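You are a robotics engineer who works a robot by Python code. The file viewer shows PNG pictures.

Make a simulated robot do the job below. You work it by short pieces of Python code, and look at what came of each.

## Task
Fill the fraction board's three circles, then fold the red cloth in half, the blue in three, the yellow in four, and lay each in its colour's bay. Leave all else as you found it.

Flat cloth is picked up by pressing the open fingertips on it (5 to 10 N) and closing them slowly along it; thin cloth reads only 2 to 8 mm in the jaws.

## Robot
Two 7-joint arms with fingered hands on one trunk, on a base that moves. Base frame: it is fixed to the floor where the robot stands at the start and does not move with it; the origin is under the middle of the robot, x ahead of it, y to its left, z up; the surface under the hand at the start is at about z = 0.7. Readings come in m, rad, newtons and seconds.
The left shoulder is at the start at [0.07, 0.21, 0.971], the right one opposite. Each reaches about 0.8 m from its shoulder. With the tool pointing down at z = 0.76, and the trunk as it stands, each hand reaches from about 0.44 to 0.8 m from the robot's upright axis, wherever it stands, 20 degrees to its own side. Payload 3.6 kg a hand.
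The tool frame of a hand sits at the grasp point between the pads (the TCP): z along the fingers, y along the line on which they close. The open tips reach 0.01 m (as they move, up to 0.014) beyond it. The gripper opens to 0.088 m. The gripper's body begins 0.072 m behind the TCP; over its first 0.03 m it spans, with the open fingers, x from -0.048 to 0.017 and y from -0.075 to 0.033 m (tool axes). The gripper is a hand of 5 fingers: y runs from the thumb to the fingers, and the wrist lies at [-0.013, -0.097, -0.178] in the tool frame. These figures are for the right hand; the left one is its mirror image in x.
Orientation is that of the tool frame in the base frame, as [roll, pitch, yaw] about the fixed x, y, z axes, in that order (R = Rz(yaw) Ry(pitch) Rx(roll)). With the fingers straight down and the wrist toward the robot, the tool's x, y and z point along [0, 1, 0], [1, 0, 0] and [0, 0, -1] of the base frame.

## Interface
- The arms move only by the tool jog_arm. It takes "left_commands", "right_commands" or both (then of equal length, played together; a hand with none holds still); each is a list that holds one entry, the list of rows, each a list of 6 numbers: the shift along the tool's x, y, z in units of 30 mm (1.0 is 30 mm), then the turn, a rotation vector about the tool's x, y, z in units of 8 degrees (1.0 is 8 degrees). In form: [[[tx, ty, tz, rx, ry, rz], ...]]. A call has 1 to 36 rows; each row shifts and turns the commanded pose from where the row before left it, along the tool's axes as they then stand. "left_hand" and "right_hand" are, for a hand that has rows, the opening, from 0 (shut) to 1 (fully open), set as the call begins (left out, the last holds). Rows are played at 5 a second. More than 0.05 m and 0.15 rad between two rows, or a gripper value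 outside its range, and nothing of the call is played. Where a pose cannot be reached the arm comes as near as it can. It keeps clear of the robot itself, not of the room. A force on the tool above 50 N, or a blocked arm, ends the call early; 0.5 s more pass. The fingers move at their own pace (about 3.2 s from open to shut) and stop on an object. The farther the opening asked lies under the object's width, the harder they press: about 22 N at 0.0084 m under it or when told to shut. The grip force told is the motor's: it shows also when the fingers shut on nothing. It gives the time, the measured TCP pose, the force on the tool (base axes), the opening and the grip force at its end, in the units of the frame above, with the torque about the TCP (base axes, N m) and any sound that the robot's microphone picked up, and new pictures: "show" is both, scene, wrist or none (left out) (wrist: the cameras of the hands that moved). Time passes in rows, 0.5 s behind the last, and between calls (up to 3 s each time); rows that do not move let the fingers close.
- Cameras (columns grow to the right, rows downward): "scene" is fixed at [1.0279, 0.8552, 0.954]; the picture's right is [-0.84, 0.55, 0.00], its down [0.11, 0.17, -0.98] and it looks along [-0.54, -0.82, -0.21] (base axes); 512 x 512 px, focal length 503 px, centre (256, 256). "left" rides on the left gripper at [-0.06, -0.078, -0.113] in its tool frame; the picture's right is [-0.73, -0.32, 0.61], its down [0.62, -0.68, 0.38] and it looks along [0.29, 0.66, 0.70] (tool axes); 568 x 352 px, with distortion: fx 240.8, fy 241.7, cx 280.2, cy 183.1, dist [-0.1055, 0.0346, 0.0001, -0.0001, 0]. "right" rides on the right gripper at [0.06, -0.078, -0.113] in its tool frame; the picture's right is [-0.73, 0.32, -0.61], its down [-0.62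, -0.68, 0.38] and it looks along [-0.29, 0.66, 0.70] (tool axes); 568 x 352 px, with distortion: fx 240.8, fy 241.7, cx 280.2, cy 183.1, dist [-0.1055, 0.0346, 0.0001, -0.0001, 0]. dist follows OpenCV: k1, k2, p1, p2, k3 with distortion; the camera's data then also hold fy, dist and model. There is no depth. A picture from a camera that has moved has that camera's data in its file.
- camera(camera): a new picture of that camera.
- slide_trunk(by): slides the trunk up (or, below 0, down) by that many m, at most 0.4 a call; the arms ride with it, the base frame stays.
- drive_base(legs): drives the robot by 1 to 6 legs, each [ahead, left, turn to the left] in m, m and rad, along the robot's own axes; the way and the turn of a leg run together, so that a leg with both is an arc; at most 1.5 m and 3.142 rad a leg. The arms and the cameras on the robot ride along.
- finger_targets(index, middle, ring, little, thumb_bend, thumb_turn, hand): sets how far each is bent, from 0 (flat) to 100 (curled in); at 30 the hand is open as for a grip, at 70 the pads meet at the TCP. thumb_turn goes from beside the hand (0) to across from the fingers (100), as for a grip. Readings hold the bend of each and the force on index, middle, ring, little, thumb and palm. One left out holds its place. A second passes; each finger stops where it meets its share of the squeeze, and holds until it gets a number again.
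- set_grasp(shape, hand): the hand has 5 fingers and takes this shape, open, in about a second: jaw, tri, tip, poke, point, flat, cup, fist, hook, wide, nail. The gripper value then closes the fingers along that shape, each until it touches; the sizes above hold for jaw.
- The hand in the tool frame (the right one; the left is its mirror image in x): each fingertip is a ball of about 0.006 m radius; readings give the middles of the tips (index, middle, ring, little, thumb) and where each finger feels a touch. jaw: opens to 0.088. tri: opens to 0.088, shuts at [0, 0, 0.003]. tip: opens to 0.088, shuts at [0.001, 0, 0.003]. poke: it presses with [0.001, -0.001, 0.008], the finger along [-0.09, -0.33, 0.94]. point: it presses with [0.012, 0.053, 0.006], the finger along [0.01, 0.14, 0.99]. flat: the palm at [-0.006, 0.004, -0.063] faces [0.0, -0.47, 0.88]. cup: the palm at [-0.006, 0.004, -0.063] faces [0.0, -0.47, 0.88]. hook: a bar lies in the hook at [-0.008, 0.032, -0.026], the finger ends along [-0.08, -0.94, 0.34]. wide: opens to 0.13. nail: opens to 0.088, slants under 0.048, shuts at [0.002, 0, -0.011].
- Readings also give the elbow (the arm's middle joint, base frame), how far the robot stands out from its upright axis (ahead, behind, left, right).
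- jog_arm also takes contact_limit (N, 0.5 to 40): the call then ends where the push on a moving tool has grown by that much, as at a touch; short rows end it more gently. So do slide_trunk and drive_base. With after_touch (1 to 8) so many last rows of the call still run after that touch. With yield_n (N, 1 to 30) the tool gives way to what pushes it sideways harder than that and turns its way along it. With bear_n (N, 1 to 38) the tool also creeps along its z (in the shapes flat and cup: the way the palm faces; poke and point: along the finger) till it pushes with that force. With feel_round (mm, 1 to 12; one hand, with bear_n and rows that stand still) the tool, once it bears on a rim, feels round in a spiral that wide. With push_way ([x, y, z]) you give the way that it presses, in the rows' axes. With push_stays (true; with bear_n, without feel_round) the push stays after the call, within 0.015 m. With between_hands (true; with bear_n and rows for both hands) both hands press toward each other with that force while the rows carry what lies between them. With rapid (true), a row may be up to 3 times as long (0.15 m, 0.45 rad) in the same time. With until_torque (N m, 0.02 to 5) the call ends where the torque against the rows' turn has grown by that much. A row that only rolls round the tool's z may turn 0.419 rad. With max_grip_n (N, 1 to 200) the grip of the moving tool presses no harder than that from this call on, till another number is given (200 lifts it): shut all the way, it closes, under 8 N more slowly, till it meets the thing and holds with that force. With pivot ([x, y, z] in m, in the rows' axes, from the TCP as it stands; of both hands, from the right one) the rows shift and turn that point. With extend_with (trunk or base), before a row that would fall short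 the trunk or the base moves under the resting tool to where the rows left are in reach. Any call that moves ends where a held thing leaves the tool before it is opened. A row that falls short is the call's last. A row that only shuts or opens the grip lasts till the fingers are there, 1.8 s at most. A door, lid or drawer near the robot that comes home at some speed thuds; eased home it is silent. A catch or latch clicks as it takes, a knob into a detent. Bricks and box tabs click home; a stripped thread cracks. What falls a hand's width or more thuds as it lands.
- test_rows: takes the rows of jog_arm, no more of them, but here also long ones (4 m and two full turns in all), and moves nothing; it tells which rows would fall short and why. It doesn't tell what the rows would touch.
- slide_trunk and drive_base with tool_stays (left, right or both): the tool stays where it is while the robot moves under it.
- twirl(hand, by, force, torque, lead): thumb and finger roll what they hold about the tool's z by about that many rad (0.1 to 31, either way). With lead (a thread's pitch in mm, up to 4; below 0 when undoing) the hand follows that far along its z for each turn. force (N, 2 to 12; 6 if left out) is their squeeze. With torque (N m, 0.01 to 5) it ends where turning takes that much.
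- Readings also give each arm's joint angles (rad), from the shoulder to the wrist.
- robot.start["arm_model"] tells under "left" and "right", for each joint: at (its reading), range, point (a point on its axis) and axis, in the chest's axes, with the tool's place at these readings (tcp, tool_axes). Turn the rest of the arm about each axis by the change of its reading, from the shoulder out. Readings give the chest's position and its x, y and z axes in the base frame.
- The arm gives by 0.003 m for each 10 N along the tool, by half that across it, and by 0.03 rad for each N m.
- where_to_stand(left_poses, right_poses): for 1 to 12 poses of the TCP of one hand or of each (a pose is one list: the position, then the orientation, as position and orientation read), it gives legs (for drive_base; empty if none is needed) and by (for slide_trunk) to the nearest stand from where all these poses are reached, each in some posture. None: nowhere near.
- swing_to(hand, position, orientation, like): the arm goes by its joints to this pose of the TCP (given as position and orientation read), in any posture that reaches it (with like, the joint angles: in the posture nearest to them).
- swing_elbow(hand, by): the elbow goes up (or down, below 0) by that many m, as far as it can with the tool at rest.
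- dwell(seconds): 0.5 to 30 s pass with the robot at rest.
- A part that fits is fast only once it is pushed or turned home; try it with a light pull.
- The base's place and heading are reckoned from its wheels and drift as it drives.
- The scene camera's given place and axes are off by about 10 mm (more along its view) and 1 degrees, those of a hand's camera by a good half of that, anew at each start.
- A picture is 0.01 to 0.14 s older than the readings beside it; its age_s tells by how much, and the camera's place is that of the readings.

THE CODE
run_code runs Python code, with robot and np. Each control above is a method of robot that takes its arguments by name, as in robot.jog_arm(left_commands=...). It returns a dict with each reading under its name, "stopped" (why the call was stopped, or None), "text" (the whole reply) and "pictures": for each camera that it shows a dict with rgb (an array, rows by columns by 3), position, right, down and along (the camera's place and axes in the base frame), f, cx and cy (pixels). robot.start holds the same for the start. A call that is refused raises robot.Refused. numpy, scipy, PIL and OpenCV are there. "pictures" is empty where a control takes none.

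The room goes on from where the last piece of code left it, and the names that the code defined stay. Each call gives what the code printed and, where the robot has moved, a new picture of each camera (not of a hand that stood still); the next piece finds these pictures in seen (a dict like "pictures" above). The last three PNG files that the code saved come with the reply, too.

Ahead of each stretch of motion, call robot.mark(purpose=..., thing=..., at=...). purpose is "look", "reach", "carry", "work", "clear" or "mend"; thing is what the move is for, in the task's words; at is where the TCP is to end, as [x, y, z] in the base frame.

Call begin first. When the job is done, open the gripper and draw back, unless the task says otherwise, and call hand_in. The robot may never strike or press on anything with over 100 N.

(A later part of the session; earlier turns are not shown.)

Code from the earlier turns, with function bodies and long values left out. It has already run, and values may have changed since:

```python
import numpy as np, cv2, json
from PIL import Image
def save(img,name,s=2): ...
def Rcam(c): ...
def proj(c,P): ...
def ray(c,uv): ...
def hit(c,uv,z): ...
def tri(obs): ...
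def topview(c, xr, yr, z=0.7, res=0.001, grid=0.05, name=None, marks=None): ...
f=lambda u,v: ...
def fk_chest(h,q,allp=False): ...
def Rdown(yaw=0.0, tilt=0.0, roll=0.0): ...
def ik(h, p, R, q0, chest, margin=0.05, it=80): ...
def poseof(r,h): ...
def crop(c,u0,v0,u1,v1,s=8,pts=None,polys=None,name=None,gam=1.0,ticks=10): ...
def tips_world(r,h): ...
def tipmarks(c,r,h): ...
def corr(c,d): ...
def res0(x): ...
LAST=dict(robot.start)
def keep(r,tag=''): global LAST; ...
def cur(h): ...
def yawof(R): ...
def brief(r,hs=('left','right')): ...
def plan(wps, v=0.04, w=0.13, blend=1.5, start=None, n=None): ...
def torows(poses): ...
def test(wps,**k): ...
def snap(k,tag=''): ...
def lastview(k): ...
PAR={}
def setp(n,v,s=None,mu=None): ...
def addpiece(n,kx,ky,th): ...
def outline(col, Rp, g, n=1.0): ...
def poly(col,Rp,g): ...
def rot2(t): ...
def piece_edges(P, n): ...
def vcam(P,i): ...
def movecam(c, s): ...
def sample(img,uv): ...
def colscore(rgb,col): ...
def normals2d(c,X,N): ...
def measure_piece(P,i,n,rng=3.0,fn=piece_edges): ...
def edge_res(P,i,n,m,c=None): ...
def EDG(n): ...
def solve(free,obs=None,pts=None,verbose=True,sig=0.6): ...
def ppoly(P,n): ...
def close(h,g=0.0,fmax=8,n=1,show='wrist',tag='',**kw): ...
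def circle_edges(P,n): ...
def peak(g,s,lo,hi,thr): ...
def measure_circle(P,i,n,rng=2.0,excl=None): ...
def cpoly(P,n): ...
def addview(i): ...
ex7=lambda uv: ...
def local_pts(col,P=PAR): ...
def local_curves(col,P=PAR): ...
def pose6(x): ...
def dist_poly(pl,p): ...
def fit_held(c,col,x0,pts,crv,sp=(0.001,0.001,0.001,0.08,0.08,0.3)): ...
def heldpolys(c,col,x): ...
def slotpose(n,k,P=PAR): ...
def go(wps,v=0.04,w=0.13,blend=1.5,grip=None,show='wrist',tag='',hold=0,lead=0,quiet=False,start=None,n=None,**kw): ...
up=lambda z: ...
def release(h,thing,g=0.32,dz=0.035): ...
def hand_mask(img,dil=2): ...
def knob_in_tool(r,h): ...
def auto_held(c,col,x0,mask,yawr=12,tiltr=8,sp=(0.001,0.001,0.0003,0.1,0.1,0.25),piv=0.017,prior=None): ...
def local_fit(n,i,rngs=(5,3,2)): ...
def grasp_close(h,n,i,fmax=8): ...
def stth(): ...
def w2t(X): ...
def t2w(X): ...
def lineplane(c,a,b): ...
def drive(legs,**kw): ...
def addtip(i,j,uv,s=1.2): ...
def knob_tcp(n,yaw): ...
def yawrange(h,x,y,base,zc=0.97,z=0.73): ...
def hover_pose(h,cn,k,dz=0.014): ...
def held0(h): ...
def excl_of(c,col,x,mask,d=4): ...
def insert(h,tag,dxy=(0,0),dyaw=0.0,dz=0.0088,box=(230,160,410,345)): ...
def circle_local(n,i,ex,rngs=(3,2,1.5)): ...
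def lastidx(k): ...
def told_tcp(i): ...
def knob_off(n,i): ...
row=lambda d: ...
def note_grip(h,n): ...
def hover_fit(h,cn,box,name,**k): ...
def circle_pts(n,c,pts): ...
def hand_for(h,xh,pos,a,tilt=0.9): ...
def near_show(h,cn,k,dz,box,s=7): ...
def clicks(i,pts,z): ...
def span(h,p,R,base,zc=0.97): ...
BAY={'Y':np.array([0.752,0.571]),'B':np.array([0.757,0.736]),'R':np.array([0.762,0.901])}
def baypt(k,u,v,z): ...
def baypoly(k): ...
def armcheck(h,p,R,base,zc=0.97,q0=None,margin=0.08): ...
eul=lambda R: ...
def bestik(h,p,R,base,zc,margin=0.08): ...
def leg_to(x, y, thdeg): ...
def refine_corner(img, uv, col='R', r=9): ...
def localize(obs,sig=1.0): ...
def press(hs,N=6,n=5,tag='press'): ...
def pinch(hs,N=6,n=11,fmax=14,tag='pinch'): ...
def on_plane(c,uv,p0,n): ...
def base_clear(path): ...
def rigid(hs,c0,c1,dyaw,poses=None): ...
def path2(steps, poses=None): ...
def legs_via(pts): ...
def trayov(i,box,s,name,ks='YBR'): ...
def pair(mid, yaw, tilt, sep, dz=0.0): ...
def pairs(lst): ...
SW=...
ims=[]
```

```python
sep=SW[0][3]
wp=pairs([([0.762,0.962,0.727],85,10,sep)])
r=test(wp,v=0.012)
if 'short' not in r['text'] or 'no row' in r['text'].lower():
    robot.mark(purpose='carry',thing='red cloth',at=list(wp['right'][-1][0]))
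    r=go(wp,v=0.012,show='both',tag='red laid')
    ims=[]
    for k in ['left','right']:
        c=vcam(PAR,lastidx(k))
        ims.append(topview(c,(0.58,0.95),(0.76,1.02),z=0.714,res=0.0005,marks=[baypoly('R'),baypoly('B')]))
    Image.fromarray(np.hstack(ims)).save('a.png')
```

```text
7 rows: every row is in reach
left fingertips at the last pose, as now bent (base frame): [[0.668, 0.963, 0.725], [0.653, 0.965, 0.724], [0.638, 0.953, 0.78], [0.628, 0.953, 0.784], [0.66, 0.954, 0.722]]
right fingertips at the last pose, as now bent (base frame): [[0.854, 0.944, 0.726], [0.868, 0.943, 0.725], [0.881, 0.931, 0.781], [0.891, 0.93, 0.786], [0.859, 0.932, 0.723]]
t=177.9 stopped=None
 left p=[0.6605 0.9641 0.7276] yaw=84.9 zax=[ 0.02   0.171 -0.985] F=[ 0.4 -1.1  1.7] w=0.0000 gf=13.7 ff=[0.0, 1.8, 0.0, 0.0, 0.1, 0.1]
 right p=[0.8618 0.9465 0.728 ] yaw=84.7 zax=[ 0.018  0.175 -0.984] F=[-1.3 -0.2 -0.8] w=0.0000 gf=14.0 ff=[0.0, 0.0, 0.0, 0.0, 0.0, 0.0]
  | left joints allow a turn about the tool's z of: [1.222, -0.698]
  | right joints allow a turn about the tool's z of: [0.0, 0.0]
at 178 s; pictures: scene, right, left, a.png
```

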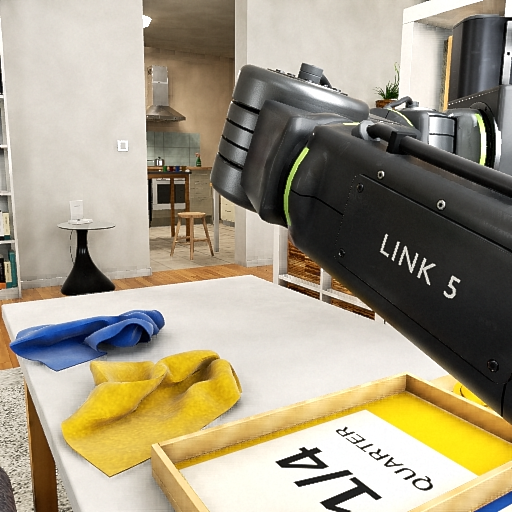

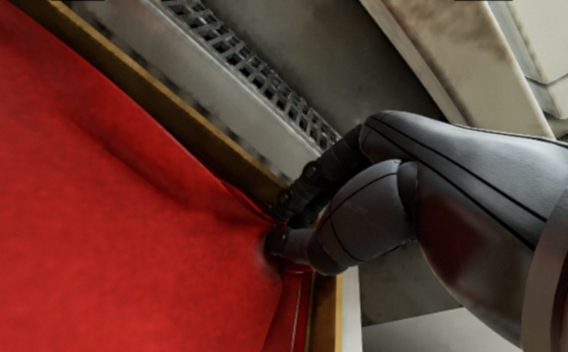

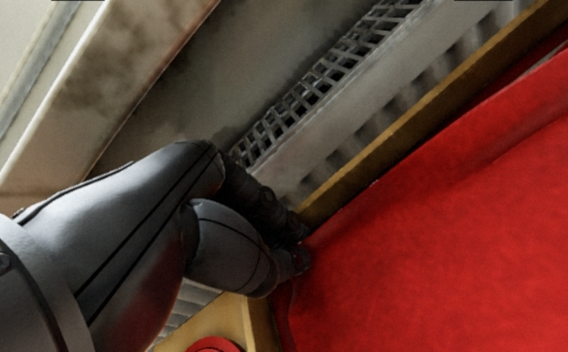

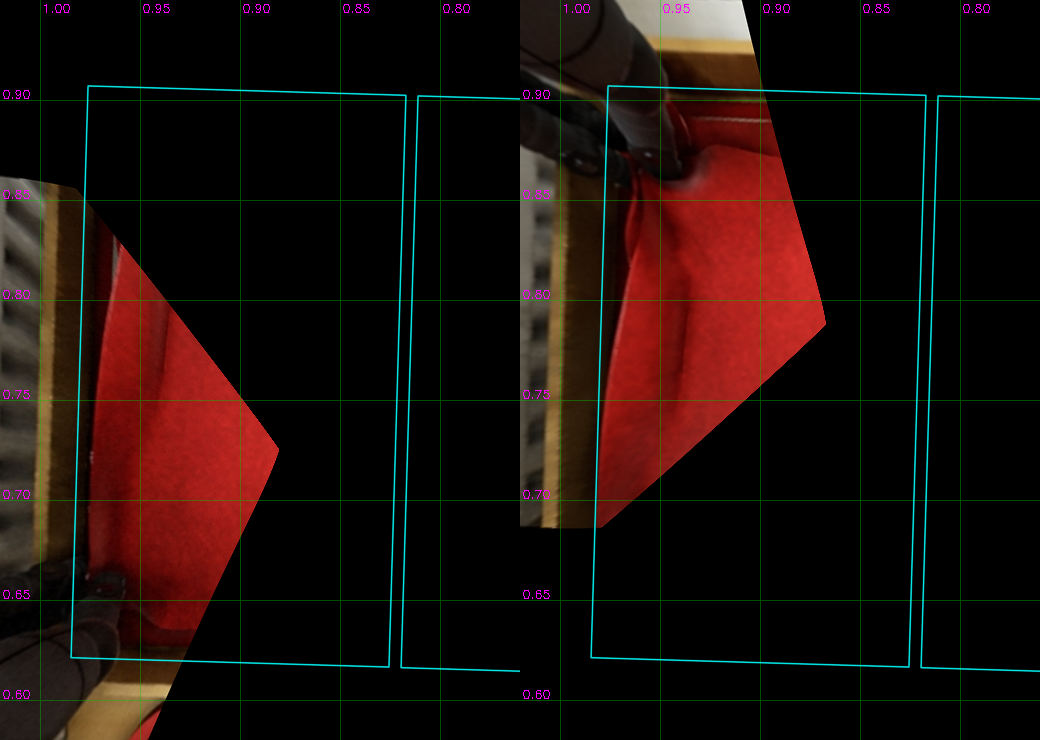

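```python
wp1=pairs([([0.762,0.960,0.735],85,10,sep)])
wp2=pairs([([0.761,0.945,0.765],85,8,sep),([0.756,0.82,0.83],82,0,sep)])
robot.mark(purpose='clear',thing='red cloth',at=list(wp2['right'][-1][0]))
r=go(wp1,v=0.002,grip={'left':0.22,'right':0.22},show=None,tag='red open',hold=1)
r=test(wp2,v=0.025)
r=go(wp2,v=0.025,show='both',tag='red look')
ims=[]
for k in ['left','right']:
    c=vcam(PAR,lastidx(k))
    ims.append(topview(c,(0.58,0.95),(0.76,1.02),z=0.714,res=0.0005,marks=[baypoly('R'),baypoly('B')]))
Image.fromarray(np.hstack(ims)).save('a.png')
```

```text
t=180.6 stopped=None
 left p=[0.661  0.9639 0.7344] yaw=84.8 zax=[ 0.013  0.176 -0.984] F=[0.  0.4 0.5] w=0.0196 gf=0.1 ff=[0.1, 0.0, 0.0, 0.1, 0.0, 0.0]
 right p=[0.8613 0.9459 0.7345] yaw=84.7 zax=[ 0.018  0.176 -0.984] F=[-0.9  0.3 -0.7] w=0.0207 gf=0.0 ff=[0.1, 0.0, 0.1, 0.1, 0.0, 0.1]
  | left joints allow a turn about the tool's z of: [1.222, -0.698]
  | right joints allow a turn about the tool's z of: [0.0, 0.0]
9 rows: every row is in reach
left fingertips at the last pose, as now bent (base frame): [[0.665, 0.843, 0.827], [0.65, 0.846, 0.826], [0.633, 0.825, 0.877], [0.624, 0.825, 0.882], [0.652, 0.811, 0.827]]
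right fingertips at the last pose, as now bent (base frame): [[0.851, 0.816, 0.828], [0.864, 0.814, 0.827], [0.876, 0.791, 0.877], [0.884, 0.788, 0.882], [0.853, 0.782, 0.829]]
t=183.1 stopped=None
 left p=[0.6543 0.8281 0.83  ] yaw=81.9 zax=[-0.002 -0.    -1.   ] F=[ 0.1  1.  -0.4] w=0.0192 gf=0.1 ff=[0.0, 0.0, 0.0, 0.0, 0.0, 0.0]
 right p=[0.8553 0.7994 0.8299] yaw=82.2 zax=[-0.002  0.004 -1.   ] F=[-0.6  0.7 -0.1] w=0.0204 gf=0.2 ff=[0.0, 0.1, 0.1, 0.1, 0.0, 0.0]
  | left joints allow a turn about the tool's z of: [2.793, -0.349]
  | right joints allow a turn about the tool's z of: [1.745, -1.222]
at 183 s; pictures: scene, right, left, a.png
```

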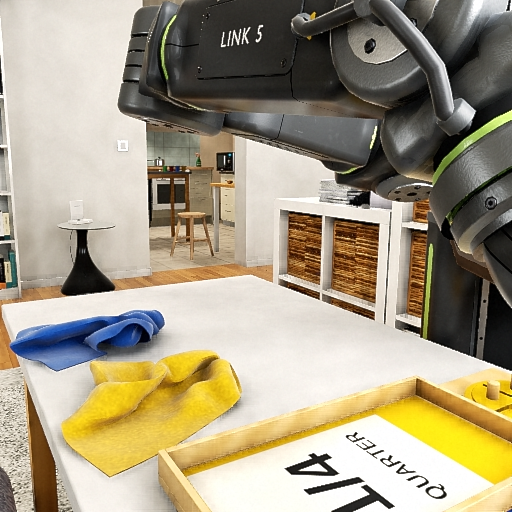

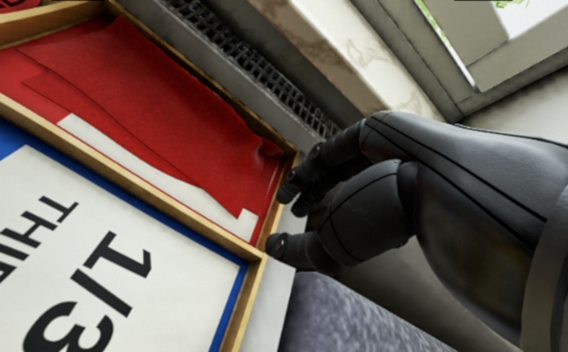

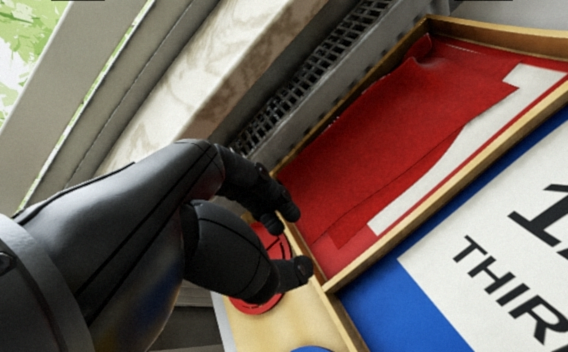

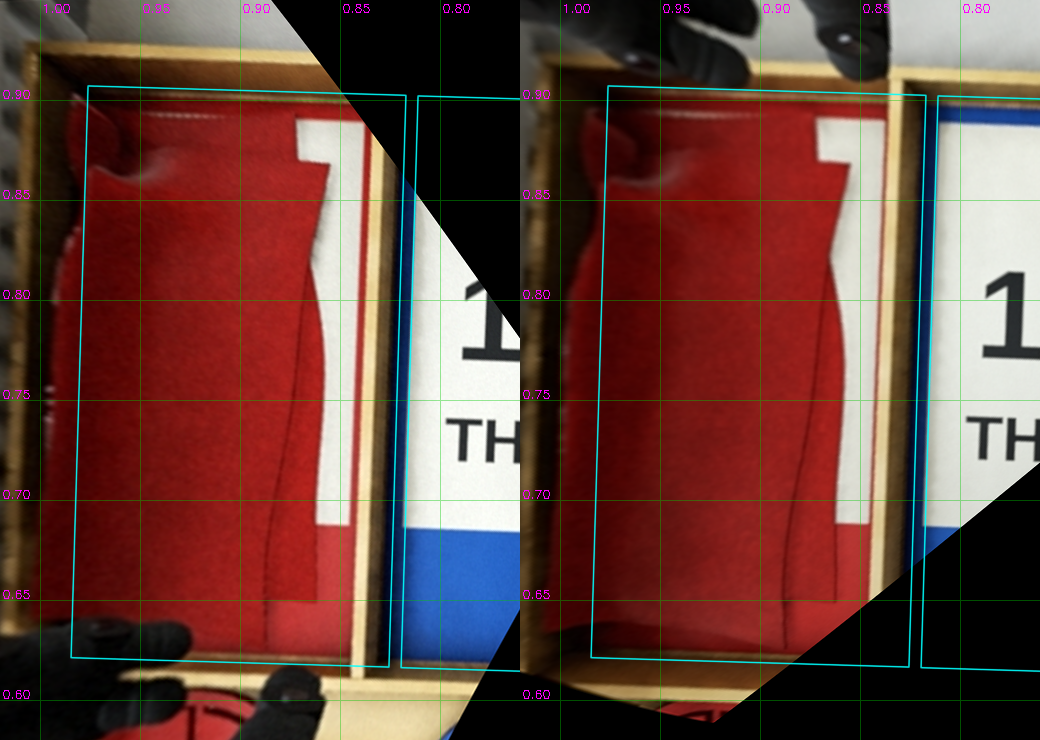

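```python
iL,iR,iS=lastidx('left'),lastidx('right'),lastidx('scene')
crop(vcam(PAR,iL),260,0,568,310,3,name='a.png',gam=0.6,ticks=20)
crop(vcam(PAR,iR),0,0,320,290,3,name='b.png',gam=0.6,ticks=20)
trayov(iS,(130,350,512,512),3,'c.png')
print(BAY); print({k:v for k,v in PAR.items() if not k.startswith('v')})
```

```text
{'Y': array([0.752, 0.571]), 'B': array([0.757, 0.736]), 'R': array([0.762, 0.901])}
{'left': array([-0.0057, -0.0082,  0.004 ,  0.0069, -0.0029,  0.0026]), 'right': array([-0.0029,  0.0066,  0.0056, -0.0043,  0.0066, -0.0004]), 'scene': array([-0.0136, -0.001 ,  0.0056, -0.0316, -0.0013,  0.0116]), 'zt': array([0.7009]), 'hp': array([0.0069]), 'hk': array([0.0176]), 'rk': array([0.0057]), 'Rp': array([0.0493]), 'g': array([0.003]), 'kR': array([0.0267]), 'kB': array([0.0293]), 'kY': array([0.0295]), 'bias': array([-0.1571, -0.2767, -0.0868]), 'Y1': array([0.525 , 0.4233, 1.7303]), 'Y2': array([ 0.5159,  0.2168, -1.8213]), 'Y3': array([ 0.6543,  0.1926, -0.7414]), 'B1': array([0.5472, 0.3235, 3.4781]), 'R1': array([0.6527, 0.3211, 2.9274]), 'R2': array([0.7434, 0.0544, 0.0074]), 'B3': array([ 0.8405, -0.0101,  3.1402]), 'c1': array([0.6988, 0.1385]), 'c2': array([0.4489, 0.1533]), 'c3': array([ 0.6863, -0.1071]), 'c4': array([0.9293, 0.466 ]), 'c5': array([0.919 , 0.2192]), 'Ri': array([0.051]), 'Ro': array([0.058]), 'sw': array([0.002]), 'hb': array([0.008]), 'hr': array([0.005]), 'CY': array([ 0.5363,  0.5772, -0.0303]), 'CB': array([0.5404, 0.74  , 3.1137]), 'B2': array([0.6991, 0.4333, 1.4732]), 'st1': array([0.0017, 0.0032, 0.0008]), 'CR': array([ 0.5476,  0.9057, -0.0297]), 'Y4': array([ 0.7529, -0.0779,  1.9859]), 'st2': array([0.0014, 0.0059, 0.0042]), 'st3': array([ 0.0013, -0.0007,  0.0026]), 'st4': array([0.0021, 0.0058, 0.0026])}
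at 183 s; pictures: a.png, b.png, c.png
```

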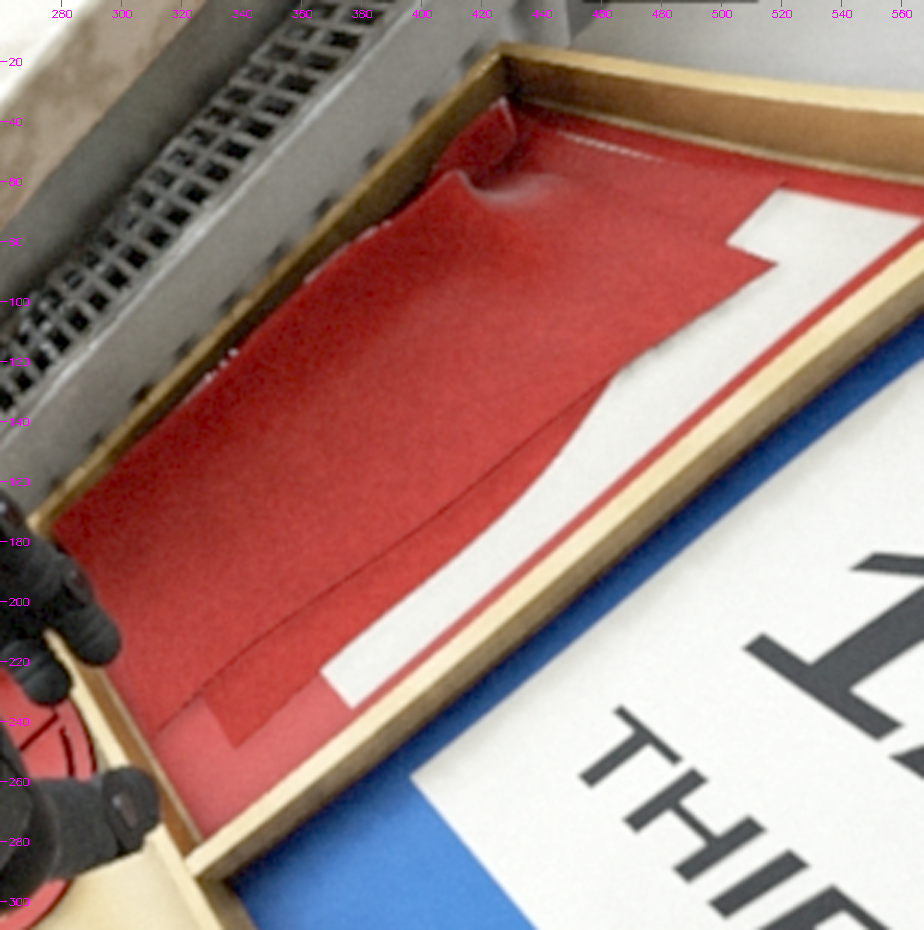

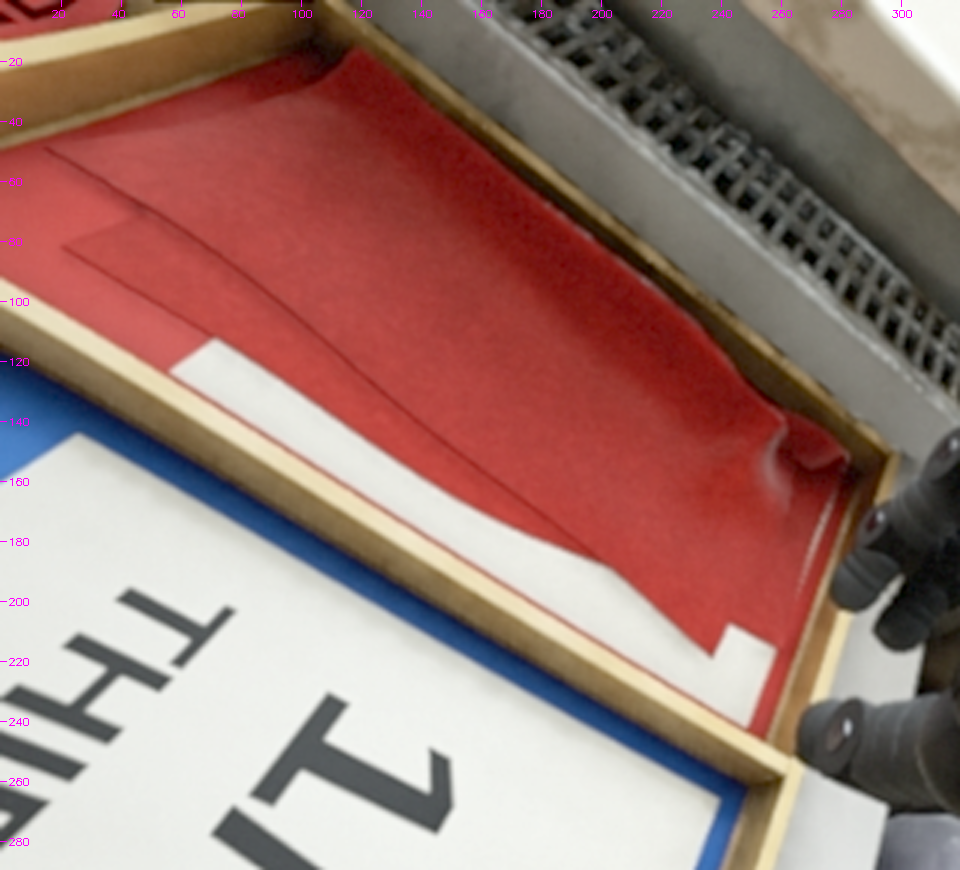

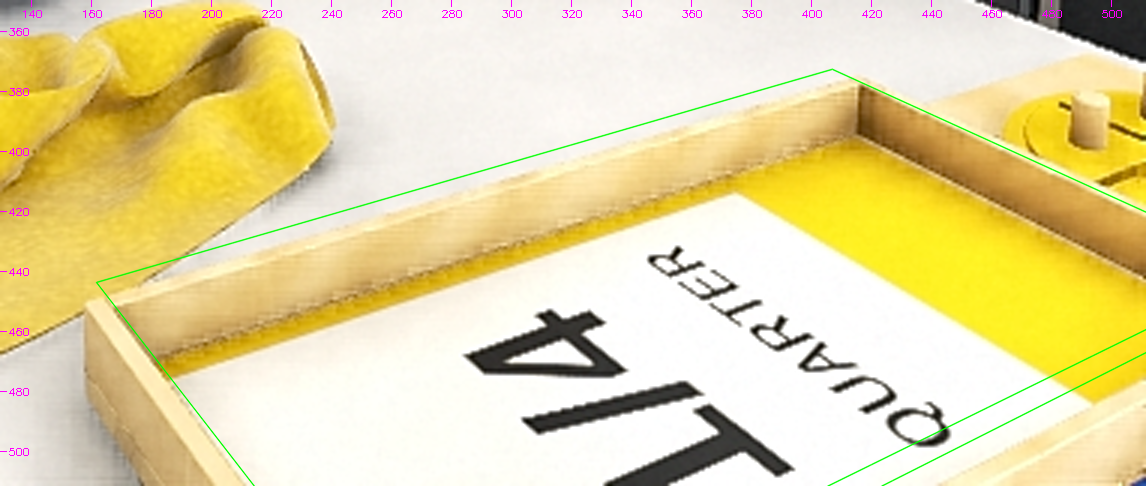

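```python
cS,cL,cR=vcam(PAR,iS),vcam(PAR,iL),vcam(PAR,iR)
for n,uv in (('near-right',(416.5,378)),('far-right',(168,451.5))): print(n,hit(cS,*uv,0.7295) if hit.__code__.co_argcount==4 else None)
print(baypoly('Y'))
```

```text
near-right None
far-right None
[[0.8973 0.6462 0.7295]
 [0.8926 0.4873 0.7295]
 [0.6067 0.4958 0.7295]
 [0.6114 0.6547 0.7295]]
at 183 s; pictures: none, as the robot has not moved
```

```python
for n,uv in (('near-right',(416.5,378)),('far-right',(168,451.5))): print(n,hit(cS,uv,0.7295))
P={'topR':((518,87.5),(237,218.5)),'botR':((522,61),(258,215)),'botL':((338,249),(20,82)),'topL':((312,244),(15,48.5)),'cross':((463,125),(201,188)),'peakR':((412,56),(261,138)),'foldR':((427,32),(283,152)),'foldL':((277,175),(117,15)),'trayFL':((427.5,18),(294,151)),'label':((397,258),(26,144)),'label2':((376.5,235),(57,123))}
for n,(a,b) in P.items(): print(n,*tri([(cL,a),(cR,b)]))
print(hit(cL,(427.5,18),0.7295),hit(cL,(324,287),0.7295),hit(cR,(263,253),0.7295))
```

```text
near-right [0.6093 0.511  0.7295]
far-right [0.8928 0.5006 0.7295]
topR [0.8687 0.8561 0.7131] [array([-0., -0.]), array([-0.,  0.])]
botR [0.8872 0.8681 0.7211] [array([-0.2, -0.3]), array([-0.2,  0.2])]
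botL [0.6491 0.8622 0.7142] [array([-0., -0.]), array([-0.1,  0. ])]
topL [0.6311 0.8828 0.7213] [array([0., 0.]), array([ 0., -0.])]
cross [0.8204 0.8687 0.708 ] [array([-0., -0.]), array([-0.,  0.])]
peakR [0.849  0.9492 0.7417] [array([-0.3, -0.7]), array([-0.5,  0.4])]
foldR [0.8884 0.9661 0.7313] [array([0.1, 0.3]), array([ 0.2, -0.2])]
foldL [0.6478 0.9811 0.7346] [array([0.2, 0.4]), array([ 0.4, -0.3])]
trayFL [0.9015 0.9759 0.7363] [array([0.2, 0.4]), array([ 0.3, -0.2])]
label [0.6874 0.8187 0.714 ] [array([-0.1, -0.2]), array([-0.2,  0.1])]
label2 [0.6876 0.8474 0.712 ] [array([-0.1, -0.3]), array([-0.4,  0.2])]
[0.9084 0.9836 0.7295] [0.6201 0.8366 0.7295] [0.9021 0.8277 0.7295]
at 183 s; pictures: none, as the robot has not moved
```

```python
for k in BAY: BAY[k]=BAY[k]+[0.001,0.011]
def tipose(h,w,R,tipc):
    # told TCP so that the tool-frame point tipc is at world point w
    return w2t(w)-R@np.asarray(tipc)
Rp_=Rdown(80,14,-12)
robot.mark(purpose='mend',thing='red cloth',at=list(w2t([0.865,0.859,0.72])))
r=keep(robot.set_grasp(shape='poke',hand='right')); print(r['right_fingertips'],r['right_bend'])
tipc=np.array(r['right_fingertips'][0])
wp={'right':[(tipose('right',[0.862,0.852,0.765],Rp_,tipc),Rp_),(tipose('right',[0.865,0.859,0.732],Rp_,tipc),Rp_)]}
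r=test(wp,v=0.02)
```

```text
[[0.0019, 0.0067, 0.0041], [-0.0083, -0.0032, -0.0352], [-0.0213, -0.006, -0.0406], [-0.0319, -0.0076, -0.0456], [0.0078, 0.0015, -0.0327]] [67.0, 90.0, 91.0, 91.0, 100.0, 96.0]
7 rows: every row is in reach
right fingertips at the last pose, as now bent (base frame): [[0.864, 0.851, 0.732], [0.862, 0.833, 0.769], [0.873, 0.826, 0.777], [0.882, 0.822, 0.784], [0.848, 0.841, 0.765]]
at 185 s; pictures: scene, right
```

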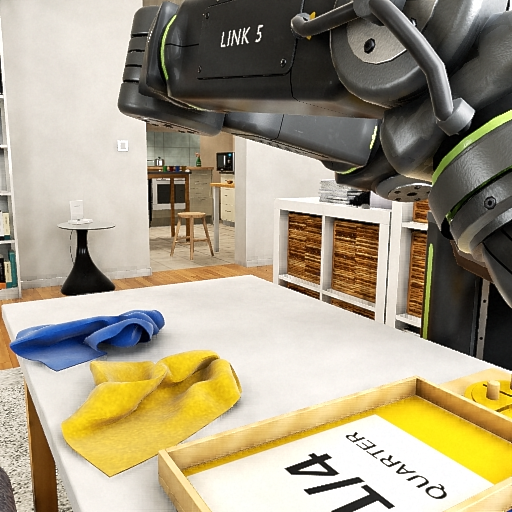

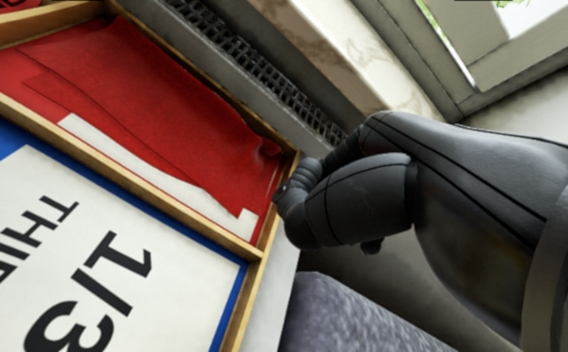

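```python
r=go(wp,v=0.02,show='wrist',tag='poke above')
print(r['right_fingertips'],r['right_bend']); tw=t2w(tips_world(r,'right')[0]); print(tw)
snap('left')
cL2,cR2=vcam(PAR,lastidx('left')),vcam(PAR,lastidx('right'))
pts=[tw,[0.8687,0.8561,0.7131],[tw[0],tw[1],0.713]]
crop(cL2,430,0,568,140,6,pts=[proj(cL2,np.array(p)) for p in pts],name='a.png',gam=0.6)
crop(cR2,180,150,380,330,5,pts=[proj(cR2,np.array(p)) for p in pts],name='b.png',gam=0.6)
```

```text
t=186.7 stopped=None
 right p=[0.8636 0.8442 0.735 ] yaw=77.0 zax=[ 0.245  0.19  -0.951] F=[-0.6  0.1  0.5] w=0.0000 gf=0.0 ff=[0.0, 0.0, 0.1, 0.0, 0.0, 0.1]
  | right joints allow a turn about the tool's z of: [2.443, -0.349]
[[0.0017, 0.0013, 0.0028], [-0.0081, -0.0032, -0.0395], [-0.0211, -0.0051, -0.0455], [-0.0313, -0.0076, -0.0512], [0.0064, -0.0024, -0.0346]] [71.0, 93.0, 95.0, 96.0, 100.0, 100.0]
[0.8641 0.8528 0.7323]
at 187 s; pictures: scene, right, a.png, b.png
```

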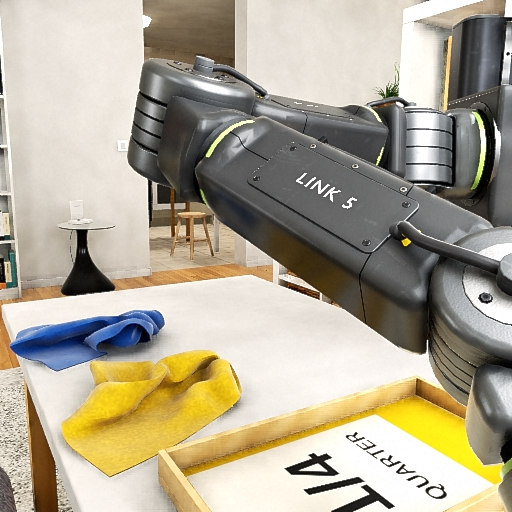

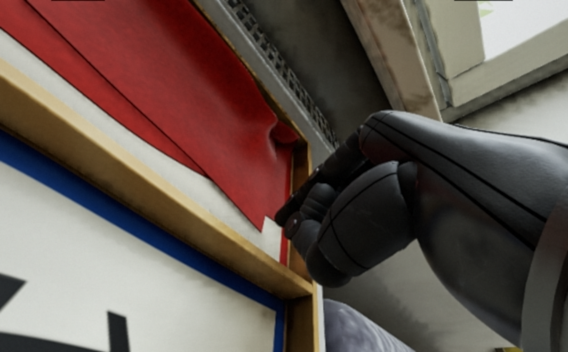

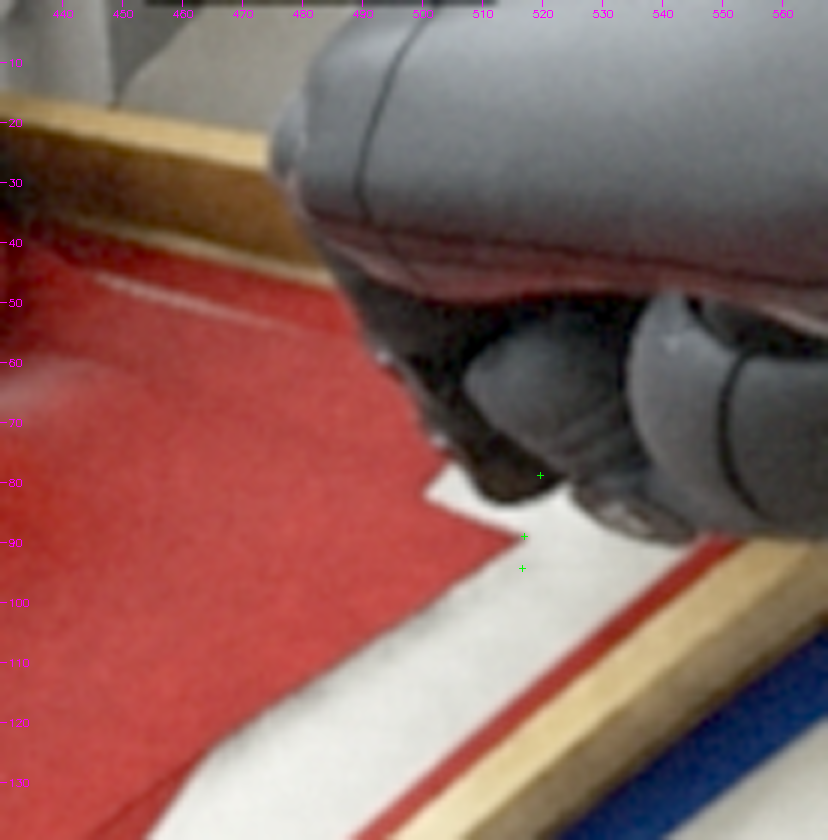

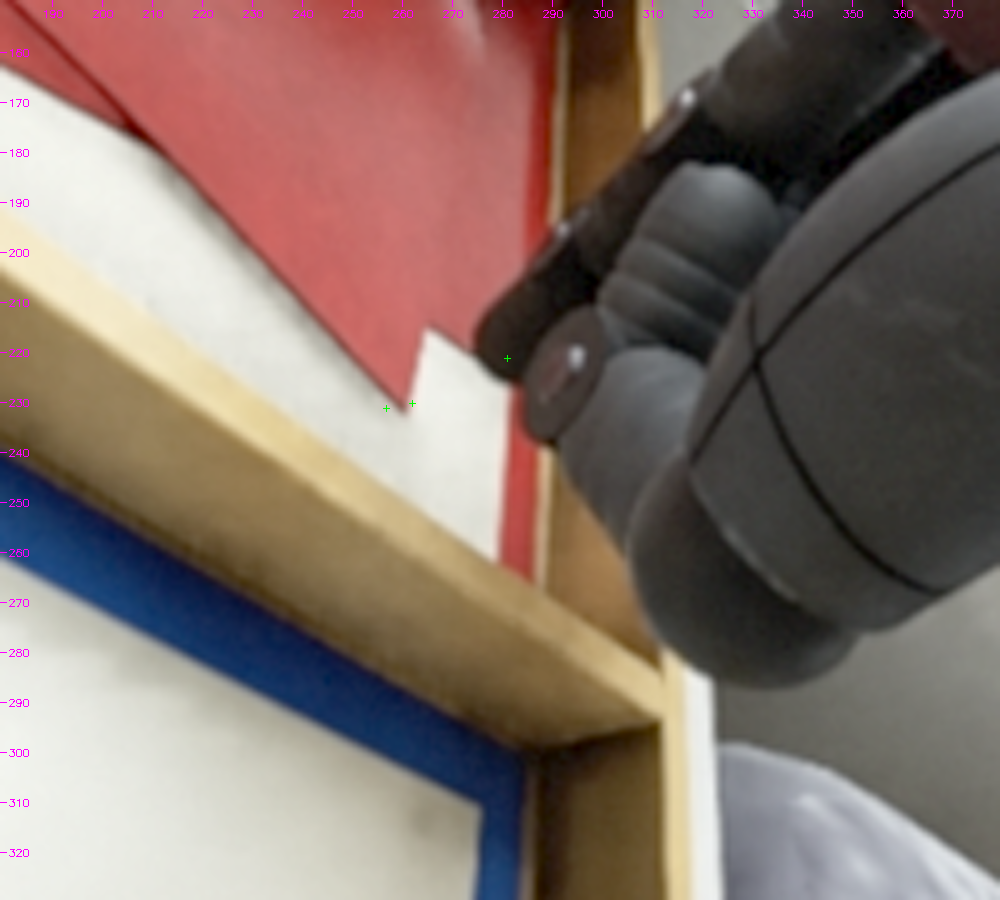

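```python
tipc=np.array(LAST['right_fingertips'][0])
wp={'right':[(tipose('right',[0.8645,0.859,0.724],Rp_,tipc),Rp_),(tipose('right',[0.8645,0.859,0.714],Rp_,tipc),Rp_)]}
r=go(wp,v=0.002,blend=1.0,contact_limit=3,show='wrist',tag='poke down')
print(t2w(tips_world(r,'right')[0]),r['right_fingertips'][0])
cR2=vcam(PAR,lastidx('right'))
crop(cR2,180,130,380,310,5,name='b.png',gam=0.6);
```

```text
t=189.5 stopped=None
 right p=[0.8633 0.8502 0.7167] yaw=76.9 zax=[ 0.248  0.198 -0.948] F=[-0.5  0.8  0. ] w=0.0000 gf=0.1 ff=[0.1, 0.0, 0.0, 0.0, 0.1, 0.1]
  | right joints allow a turn about the tool's z of: [2.443, -0.349]
[0.8638 0.8589 0.714 ] [0.0017, 0.0013, 0.0028]
at 189 s; pictures: scene, right, b.png
```

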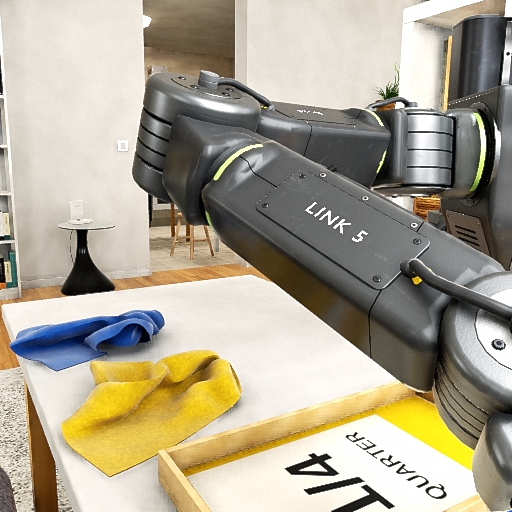

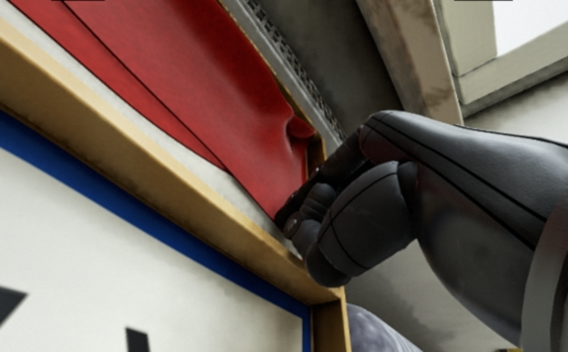

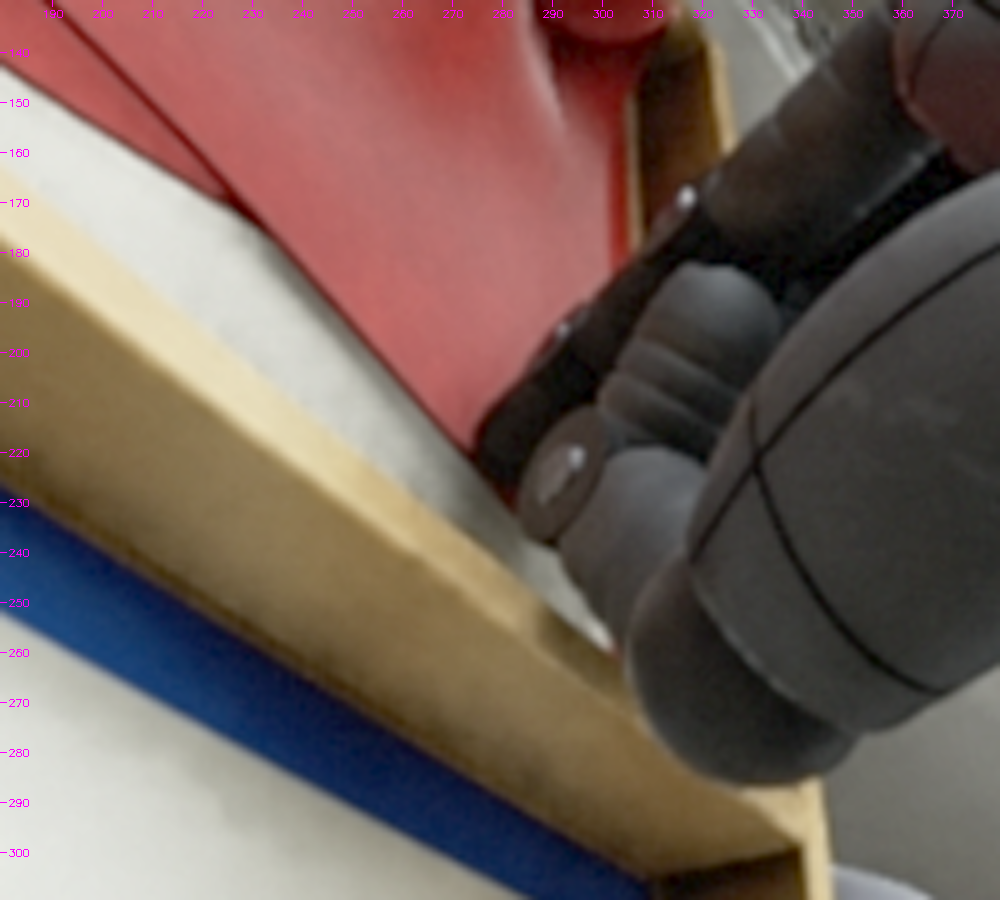

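```python
wp={'right':[(tipose('right',[0.864,0.8595,0.709],Rp_,tipc),Rp_)]}
r=go(wp,v=0.001,blend=1.0,contact_limit=3,show='wrist',tag='poke down')
print(t2w(tips_world(r,'right')[0]),r['right_fingertips'][0])
cR2=vcam(PAR,lastidx('right'))
crop(cR2,180,130,380,310,5,name='b.png',gam=0.6);
```

```text
t=190.8 stopped=stopped in row 4 (right hand): the force on the tool changed by as much as was asked; the commanded pose now lies on the row's line, as far along as the tool got
 right p=[0.8635 0.8505 0.7168] yaw=76.9 zax=[ 0.25   0.197 -0.948] F=[-0.3  0.3  1.6] w=0.0000 gf=0.1 ff=[0.1, 0.0, 0.1, 0.0, 0.0, 0.0]
  | right joints allow a turn about the tool's z of: [2.443, -0.349]
  | stopped in row 4 (right hand): the force on the tool changed by as much as was asked; the commanded pose now lies on the row's line, as far along as the tool got
[0.864  0.8592 0.7141] [0.0017, 0.0013, 0.0028]
at 191 s; pictures: scene, b.png
```

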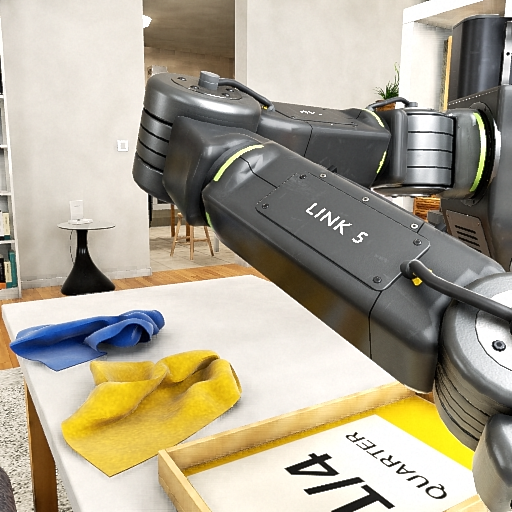

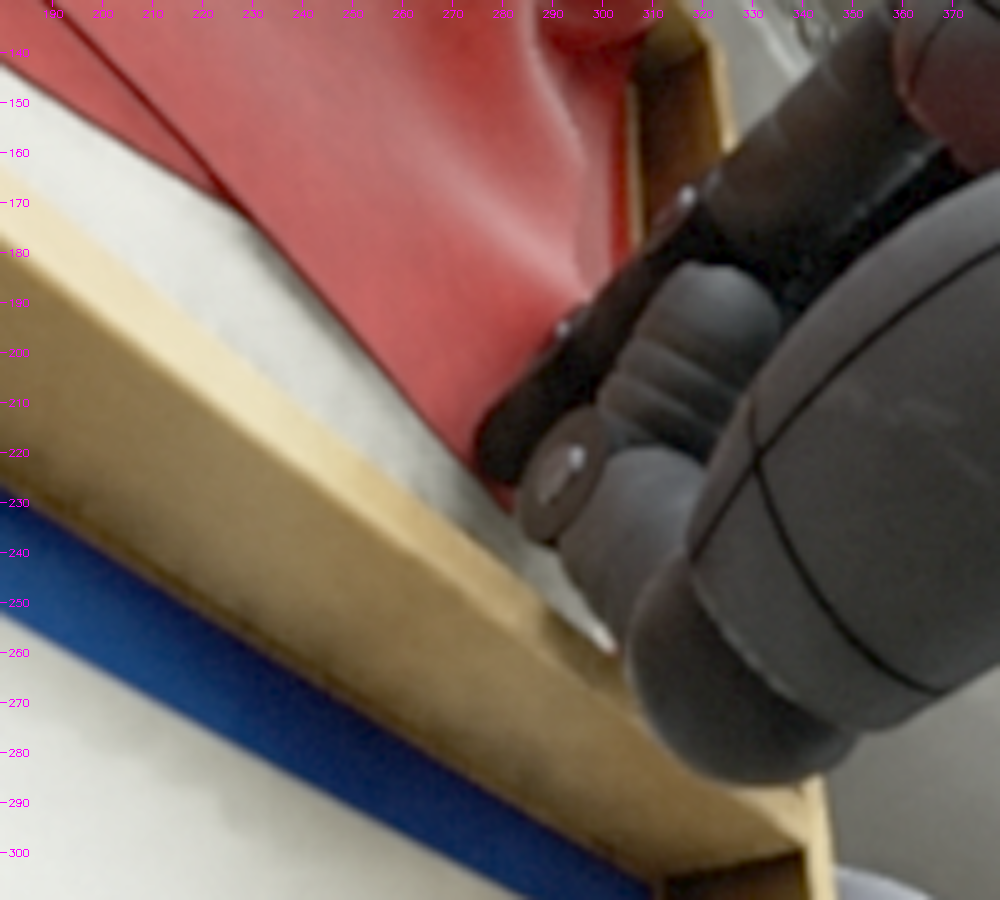

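```python
p,R=cur('right'); pw=list(R.T@[0,0,-1.])
wp={'right':[(p+[0.020,0.006,0],R)]}
robot.mark(purpose='mend',thing='red cloth',at=list(wp['right'][0][0]))
r=go(wp,v=0.003,blend=1.0,lead=3,bear_n=3,push_way=pw,show='both',tag='drag')
print(t2w(tips_world(r,'right')[0]),r['right_fingertips'][0])
snap('left')
ims=[]
for k in ['left','right']:
    c=vcam(PAR,lastidx(k))
    ims.append(topview(c,(0.58,0.95),(0.78,1.04),z=0.712,res=0.0005,marks=[baypoly('R'),baypoly('B')]))
Image.fromarray((255*(np.hstack(ims)/255)**0.7).astype(np.uint8)).save('a.png')
```

```text
t=193.4 stopped=None
 right p=[0.883  0.8564 0.7166] yaw=76.9 zax=[ 0.248  0.198 -0.948] F=[-2.  -0.6  2.9] w=0.0000 gf=0.1 ff=[0.0, 0.1, 0.0, 0.0, 0.0, 0.0]
  | right joints allow a turn about the tool's z of: [2.443, -0.175]
[0.8835 0.8651 0.7139] [0.0017, 0.0013, 0.0028]
at 193 s; pictures: scene, right, a.png
```

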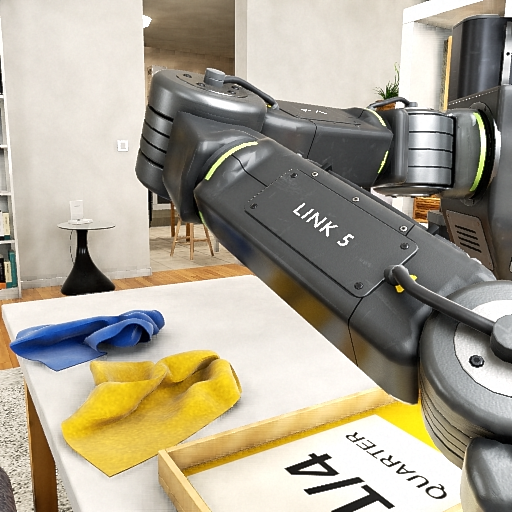

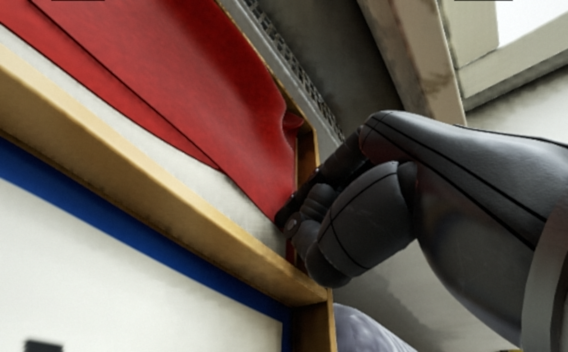

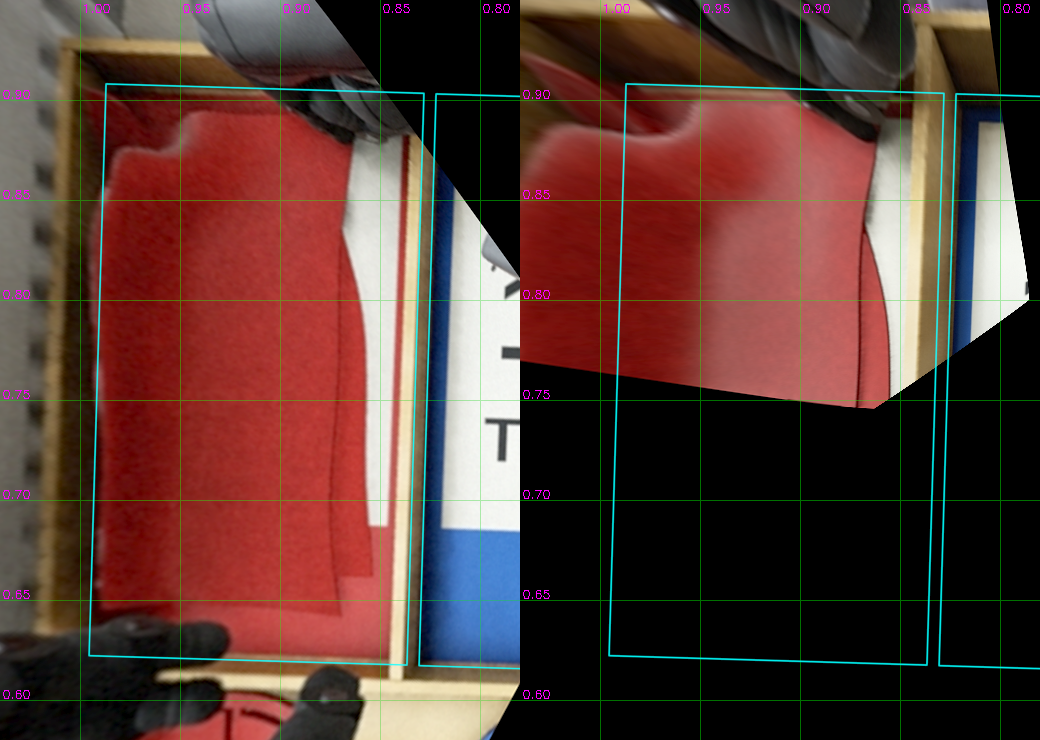

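```python
robot.mark(purpose='mend',thing='red cloth',at=list(w2t([0.668,0.857,0.72])))
r=keep(robot.set_grasp(shape='poke',hand='left'))
tipL=np.array([-0.0017,0.0013,0.0028]); RpL=Rdown(84,14,12)
wp={'left':[(tipose('left',[0.666,0.852,0.765],RpL,tipL),RpL),(tipose('left',[0.668,0.856,0.730],RpL,tipL),RpL)]}
r=test(wp,v=0.02)
r=go(wp,v=0.02,show='wrist',tag='poke above')
print(r['left_fingertips'],r['right_ft_force']); tw=t2w(tips_world(r,'left')[0]); print(tw)
cL2=vcam(PAR,lastidx('left'))
crop(cL2,200,130,400,330,5,pts=[proj(cL2,np.array(p)) for p in [tw,[tw[0],tw[1],0.709]]],name='b.png',gam=0.6)
topview(cL2,(0.60,0.76),(0.82,0.94),z=0.709,res=0.0002,grid=0.01,name='a.png');
```

```text
7 rows: left hand would fall short: row 4, 5 (row 4: the arm would meet the robot's body; short by 0.012 m and 0.052 rad; no clear posture reaches the last pose from here; it does with the base -0.071 m ahead and -0.071 to the left; it does with the tool turned by [-0.262, 0.017, 0.052] rad about the base axes; with extend_with the robot looks for a place from which the rows are in reach)
left fingertips at the last pose, as now bent (base frame): [[0.668, 0.852, 0.729], [0.666, 0.836, 0.769], [0.652, 0.833, 0.775], [0.644, 0.831, 0.783], [0.68, 0.839, 0.763]]
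t=196.4 stopped=None
 left p=[0.6608 0.8399 0.7848] yaw=85.3 zax=[-0.127  0.185 -0.975] F=[0.2 1.  0.8] w=0.0000 gf=0.1 ff=[0.0, 0.0, 0.1, 0.0, 0.0, 0.1]
  | left hand out of reach, approached as far as the arm can: row 4 (row 4: the arm would meet the robot's body; short by 0.012 m and 0.052 rad)
  | left joints allow a turn about the tool's z of: [2.793, 0.0]
[[-0.0017, 0.0, 0.0013], [0.0069, -0.0026, -0.0407], [0.0214, -0.0064, -0.0456], [0.0305, -0.0074, -0.0514], [-0.0049, -0.0038, -0.0344]] [-1.4, -0.2, 3.2]
[0.6636 0.846  0.7833]
at 196 s; pictures: scene, left, b.png, a.png
```

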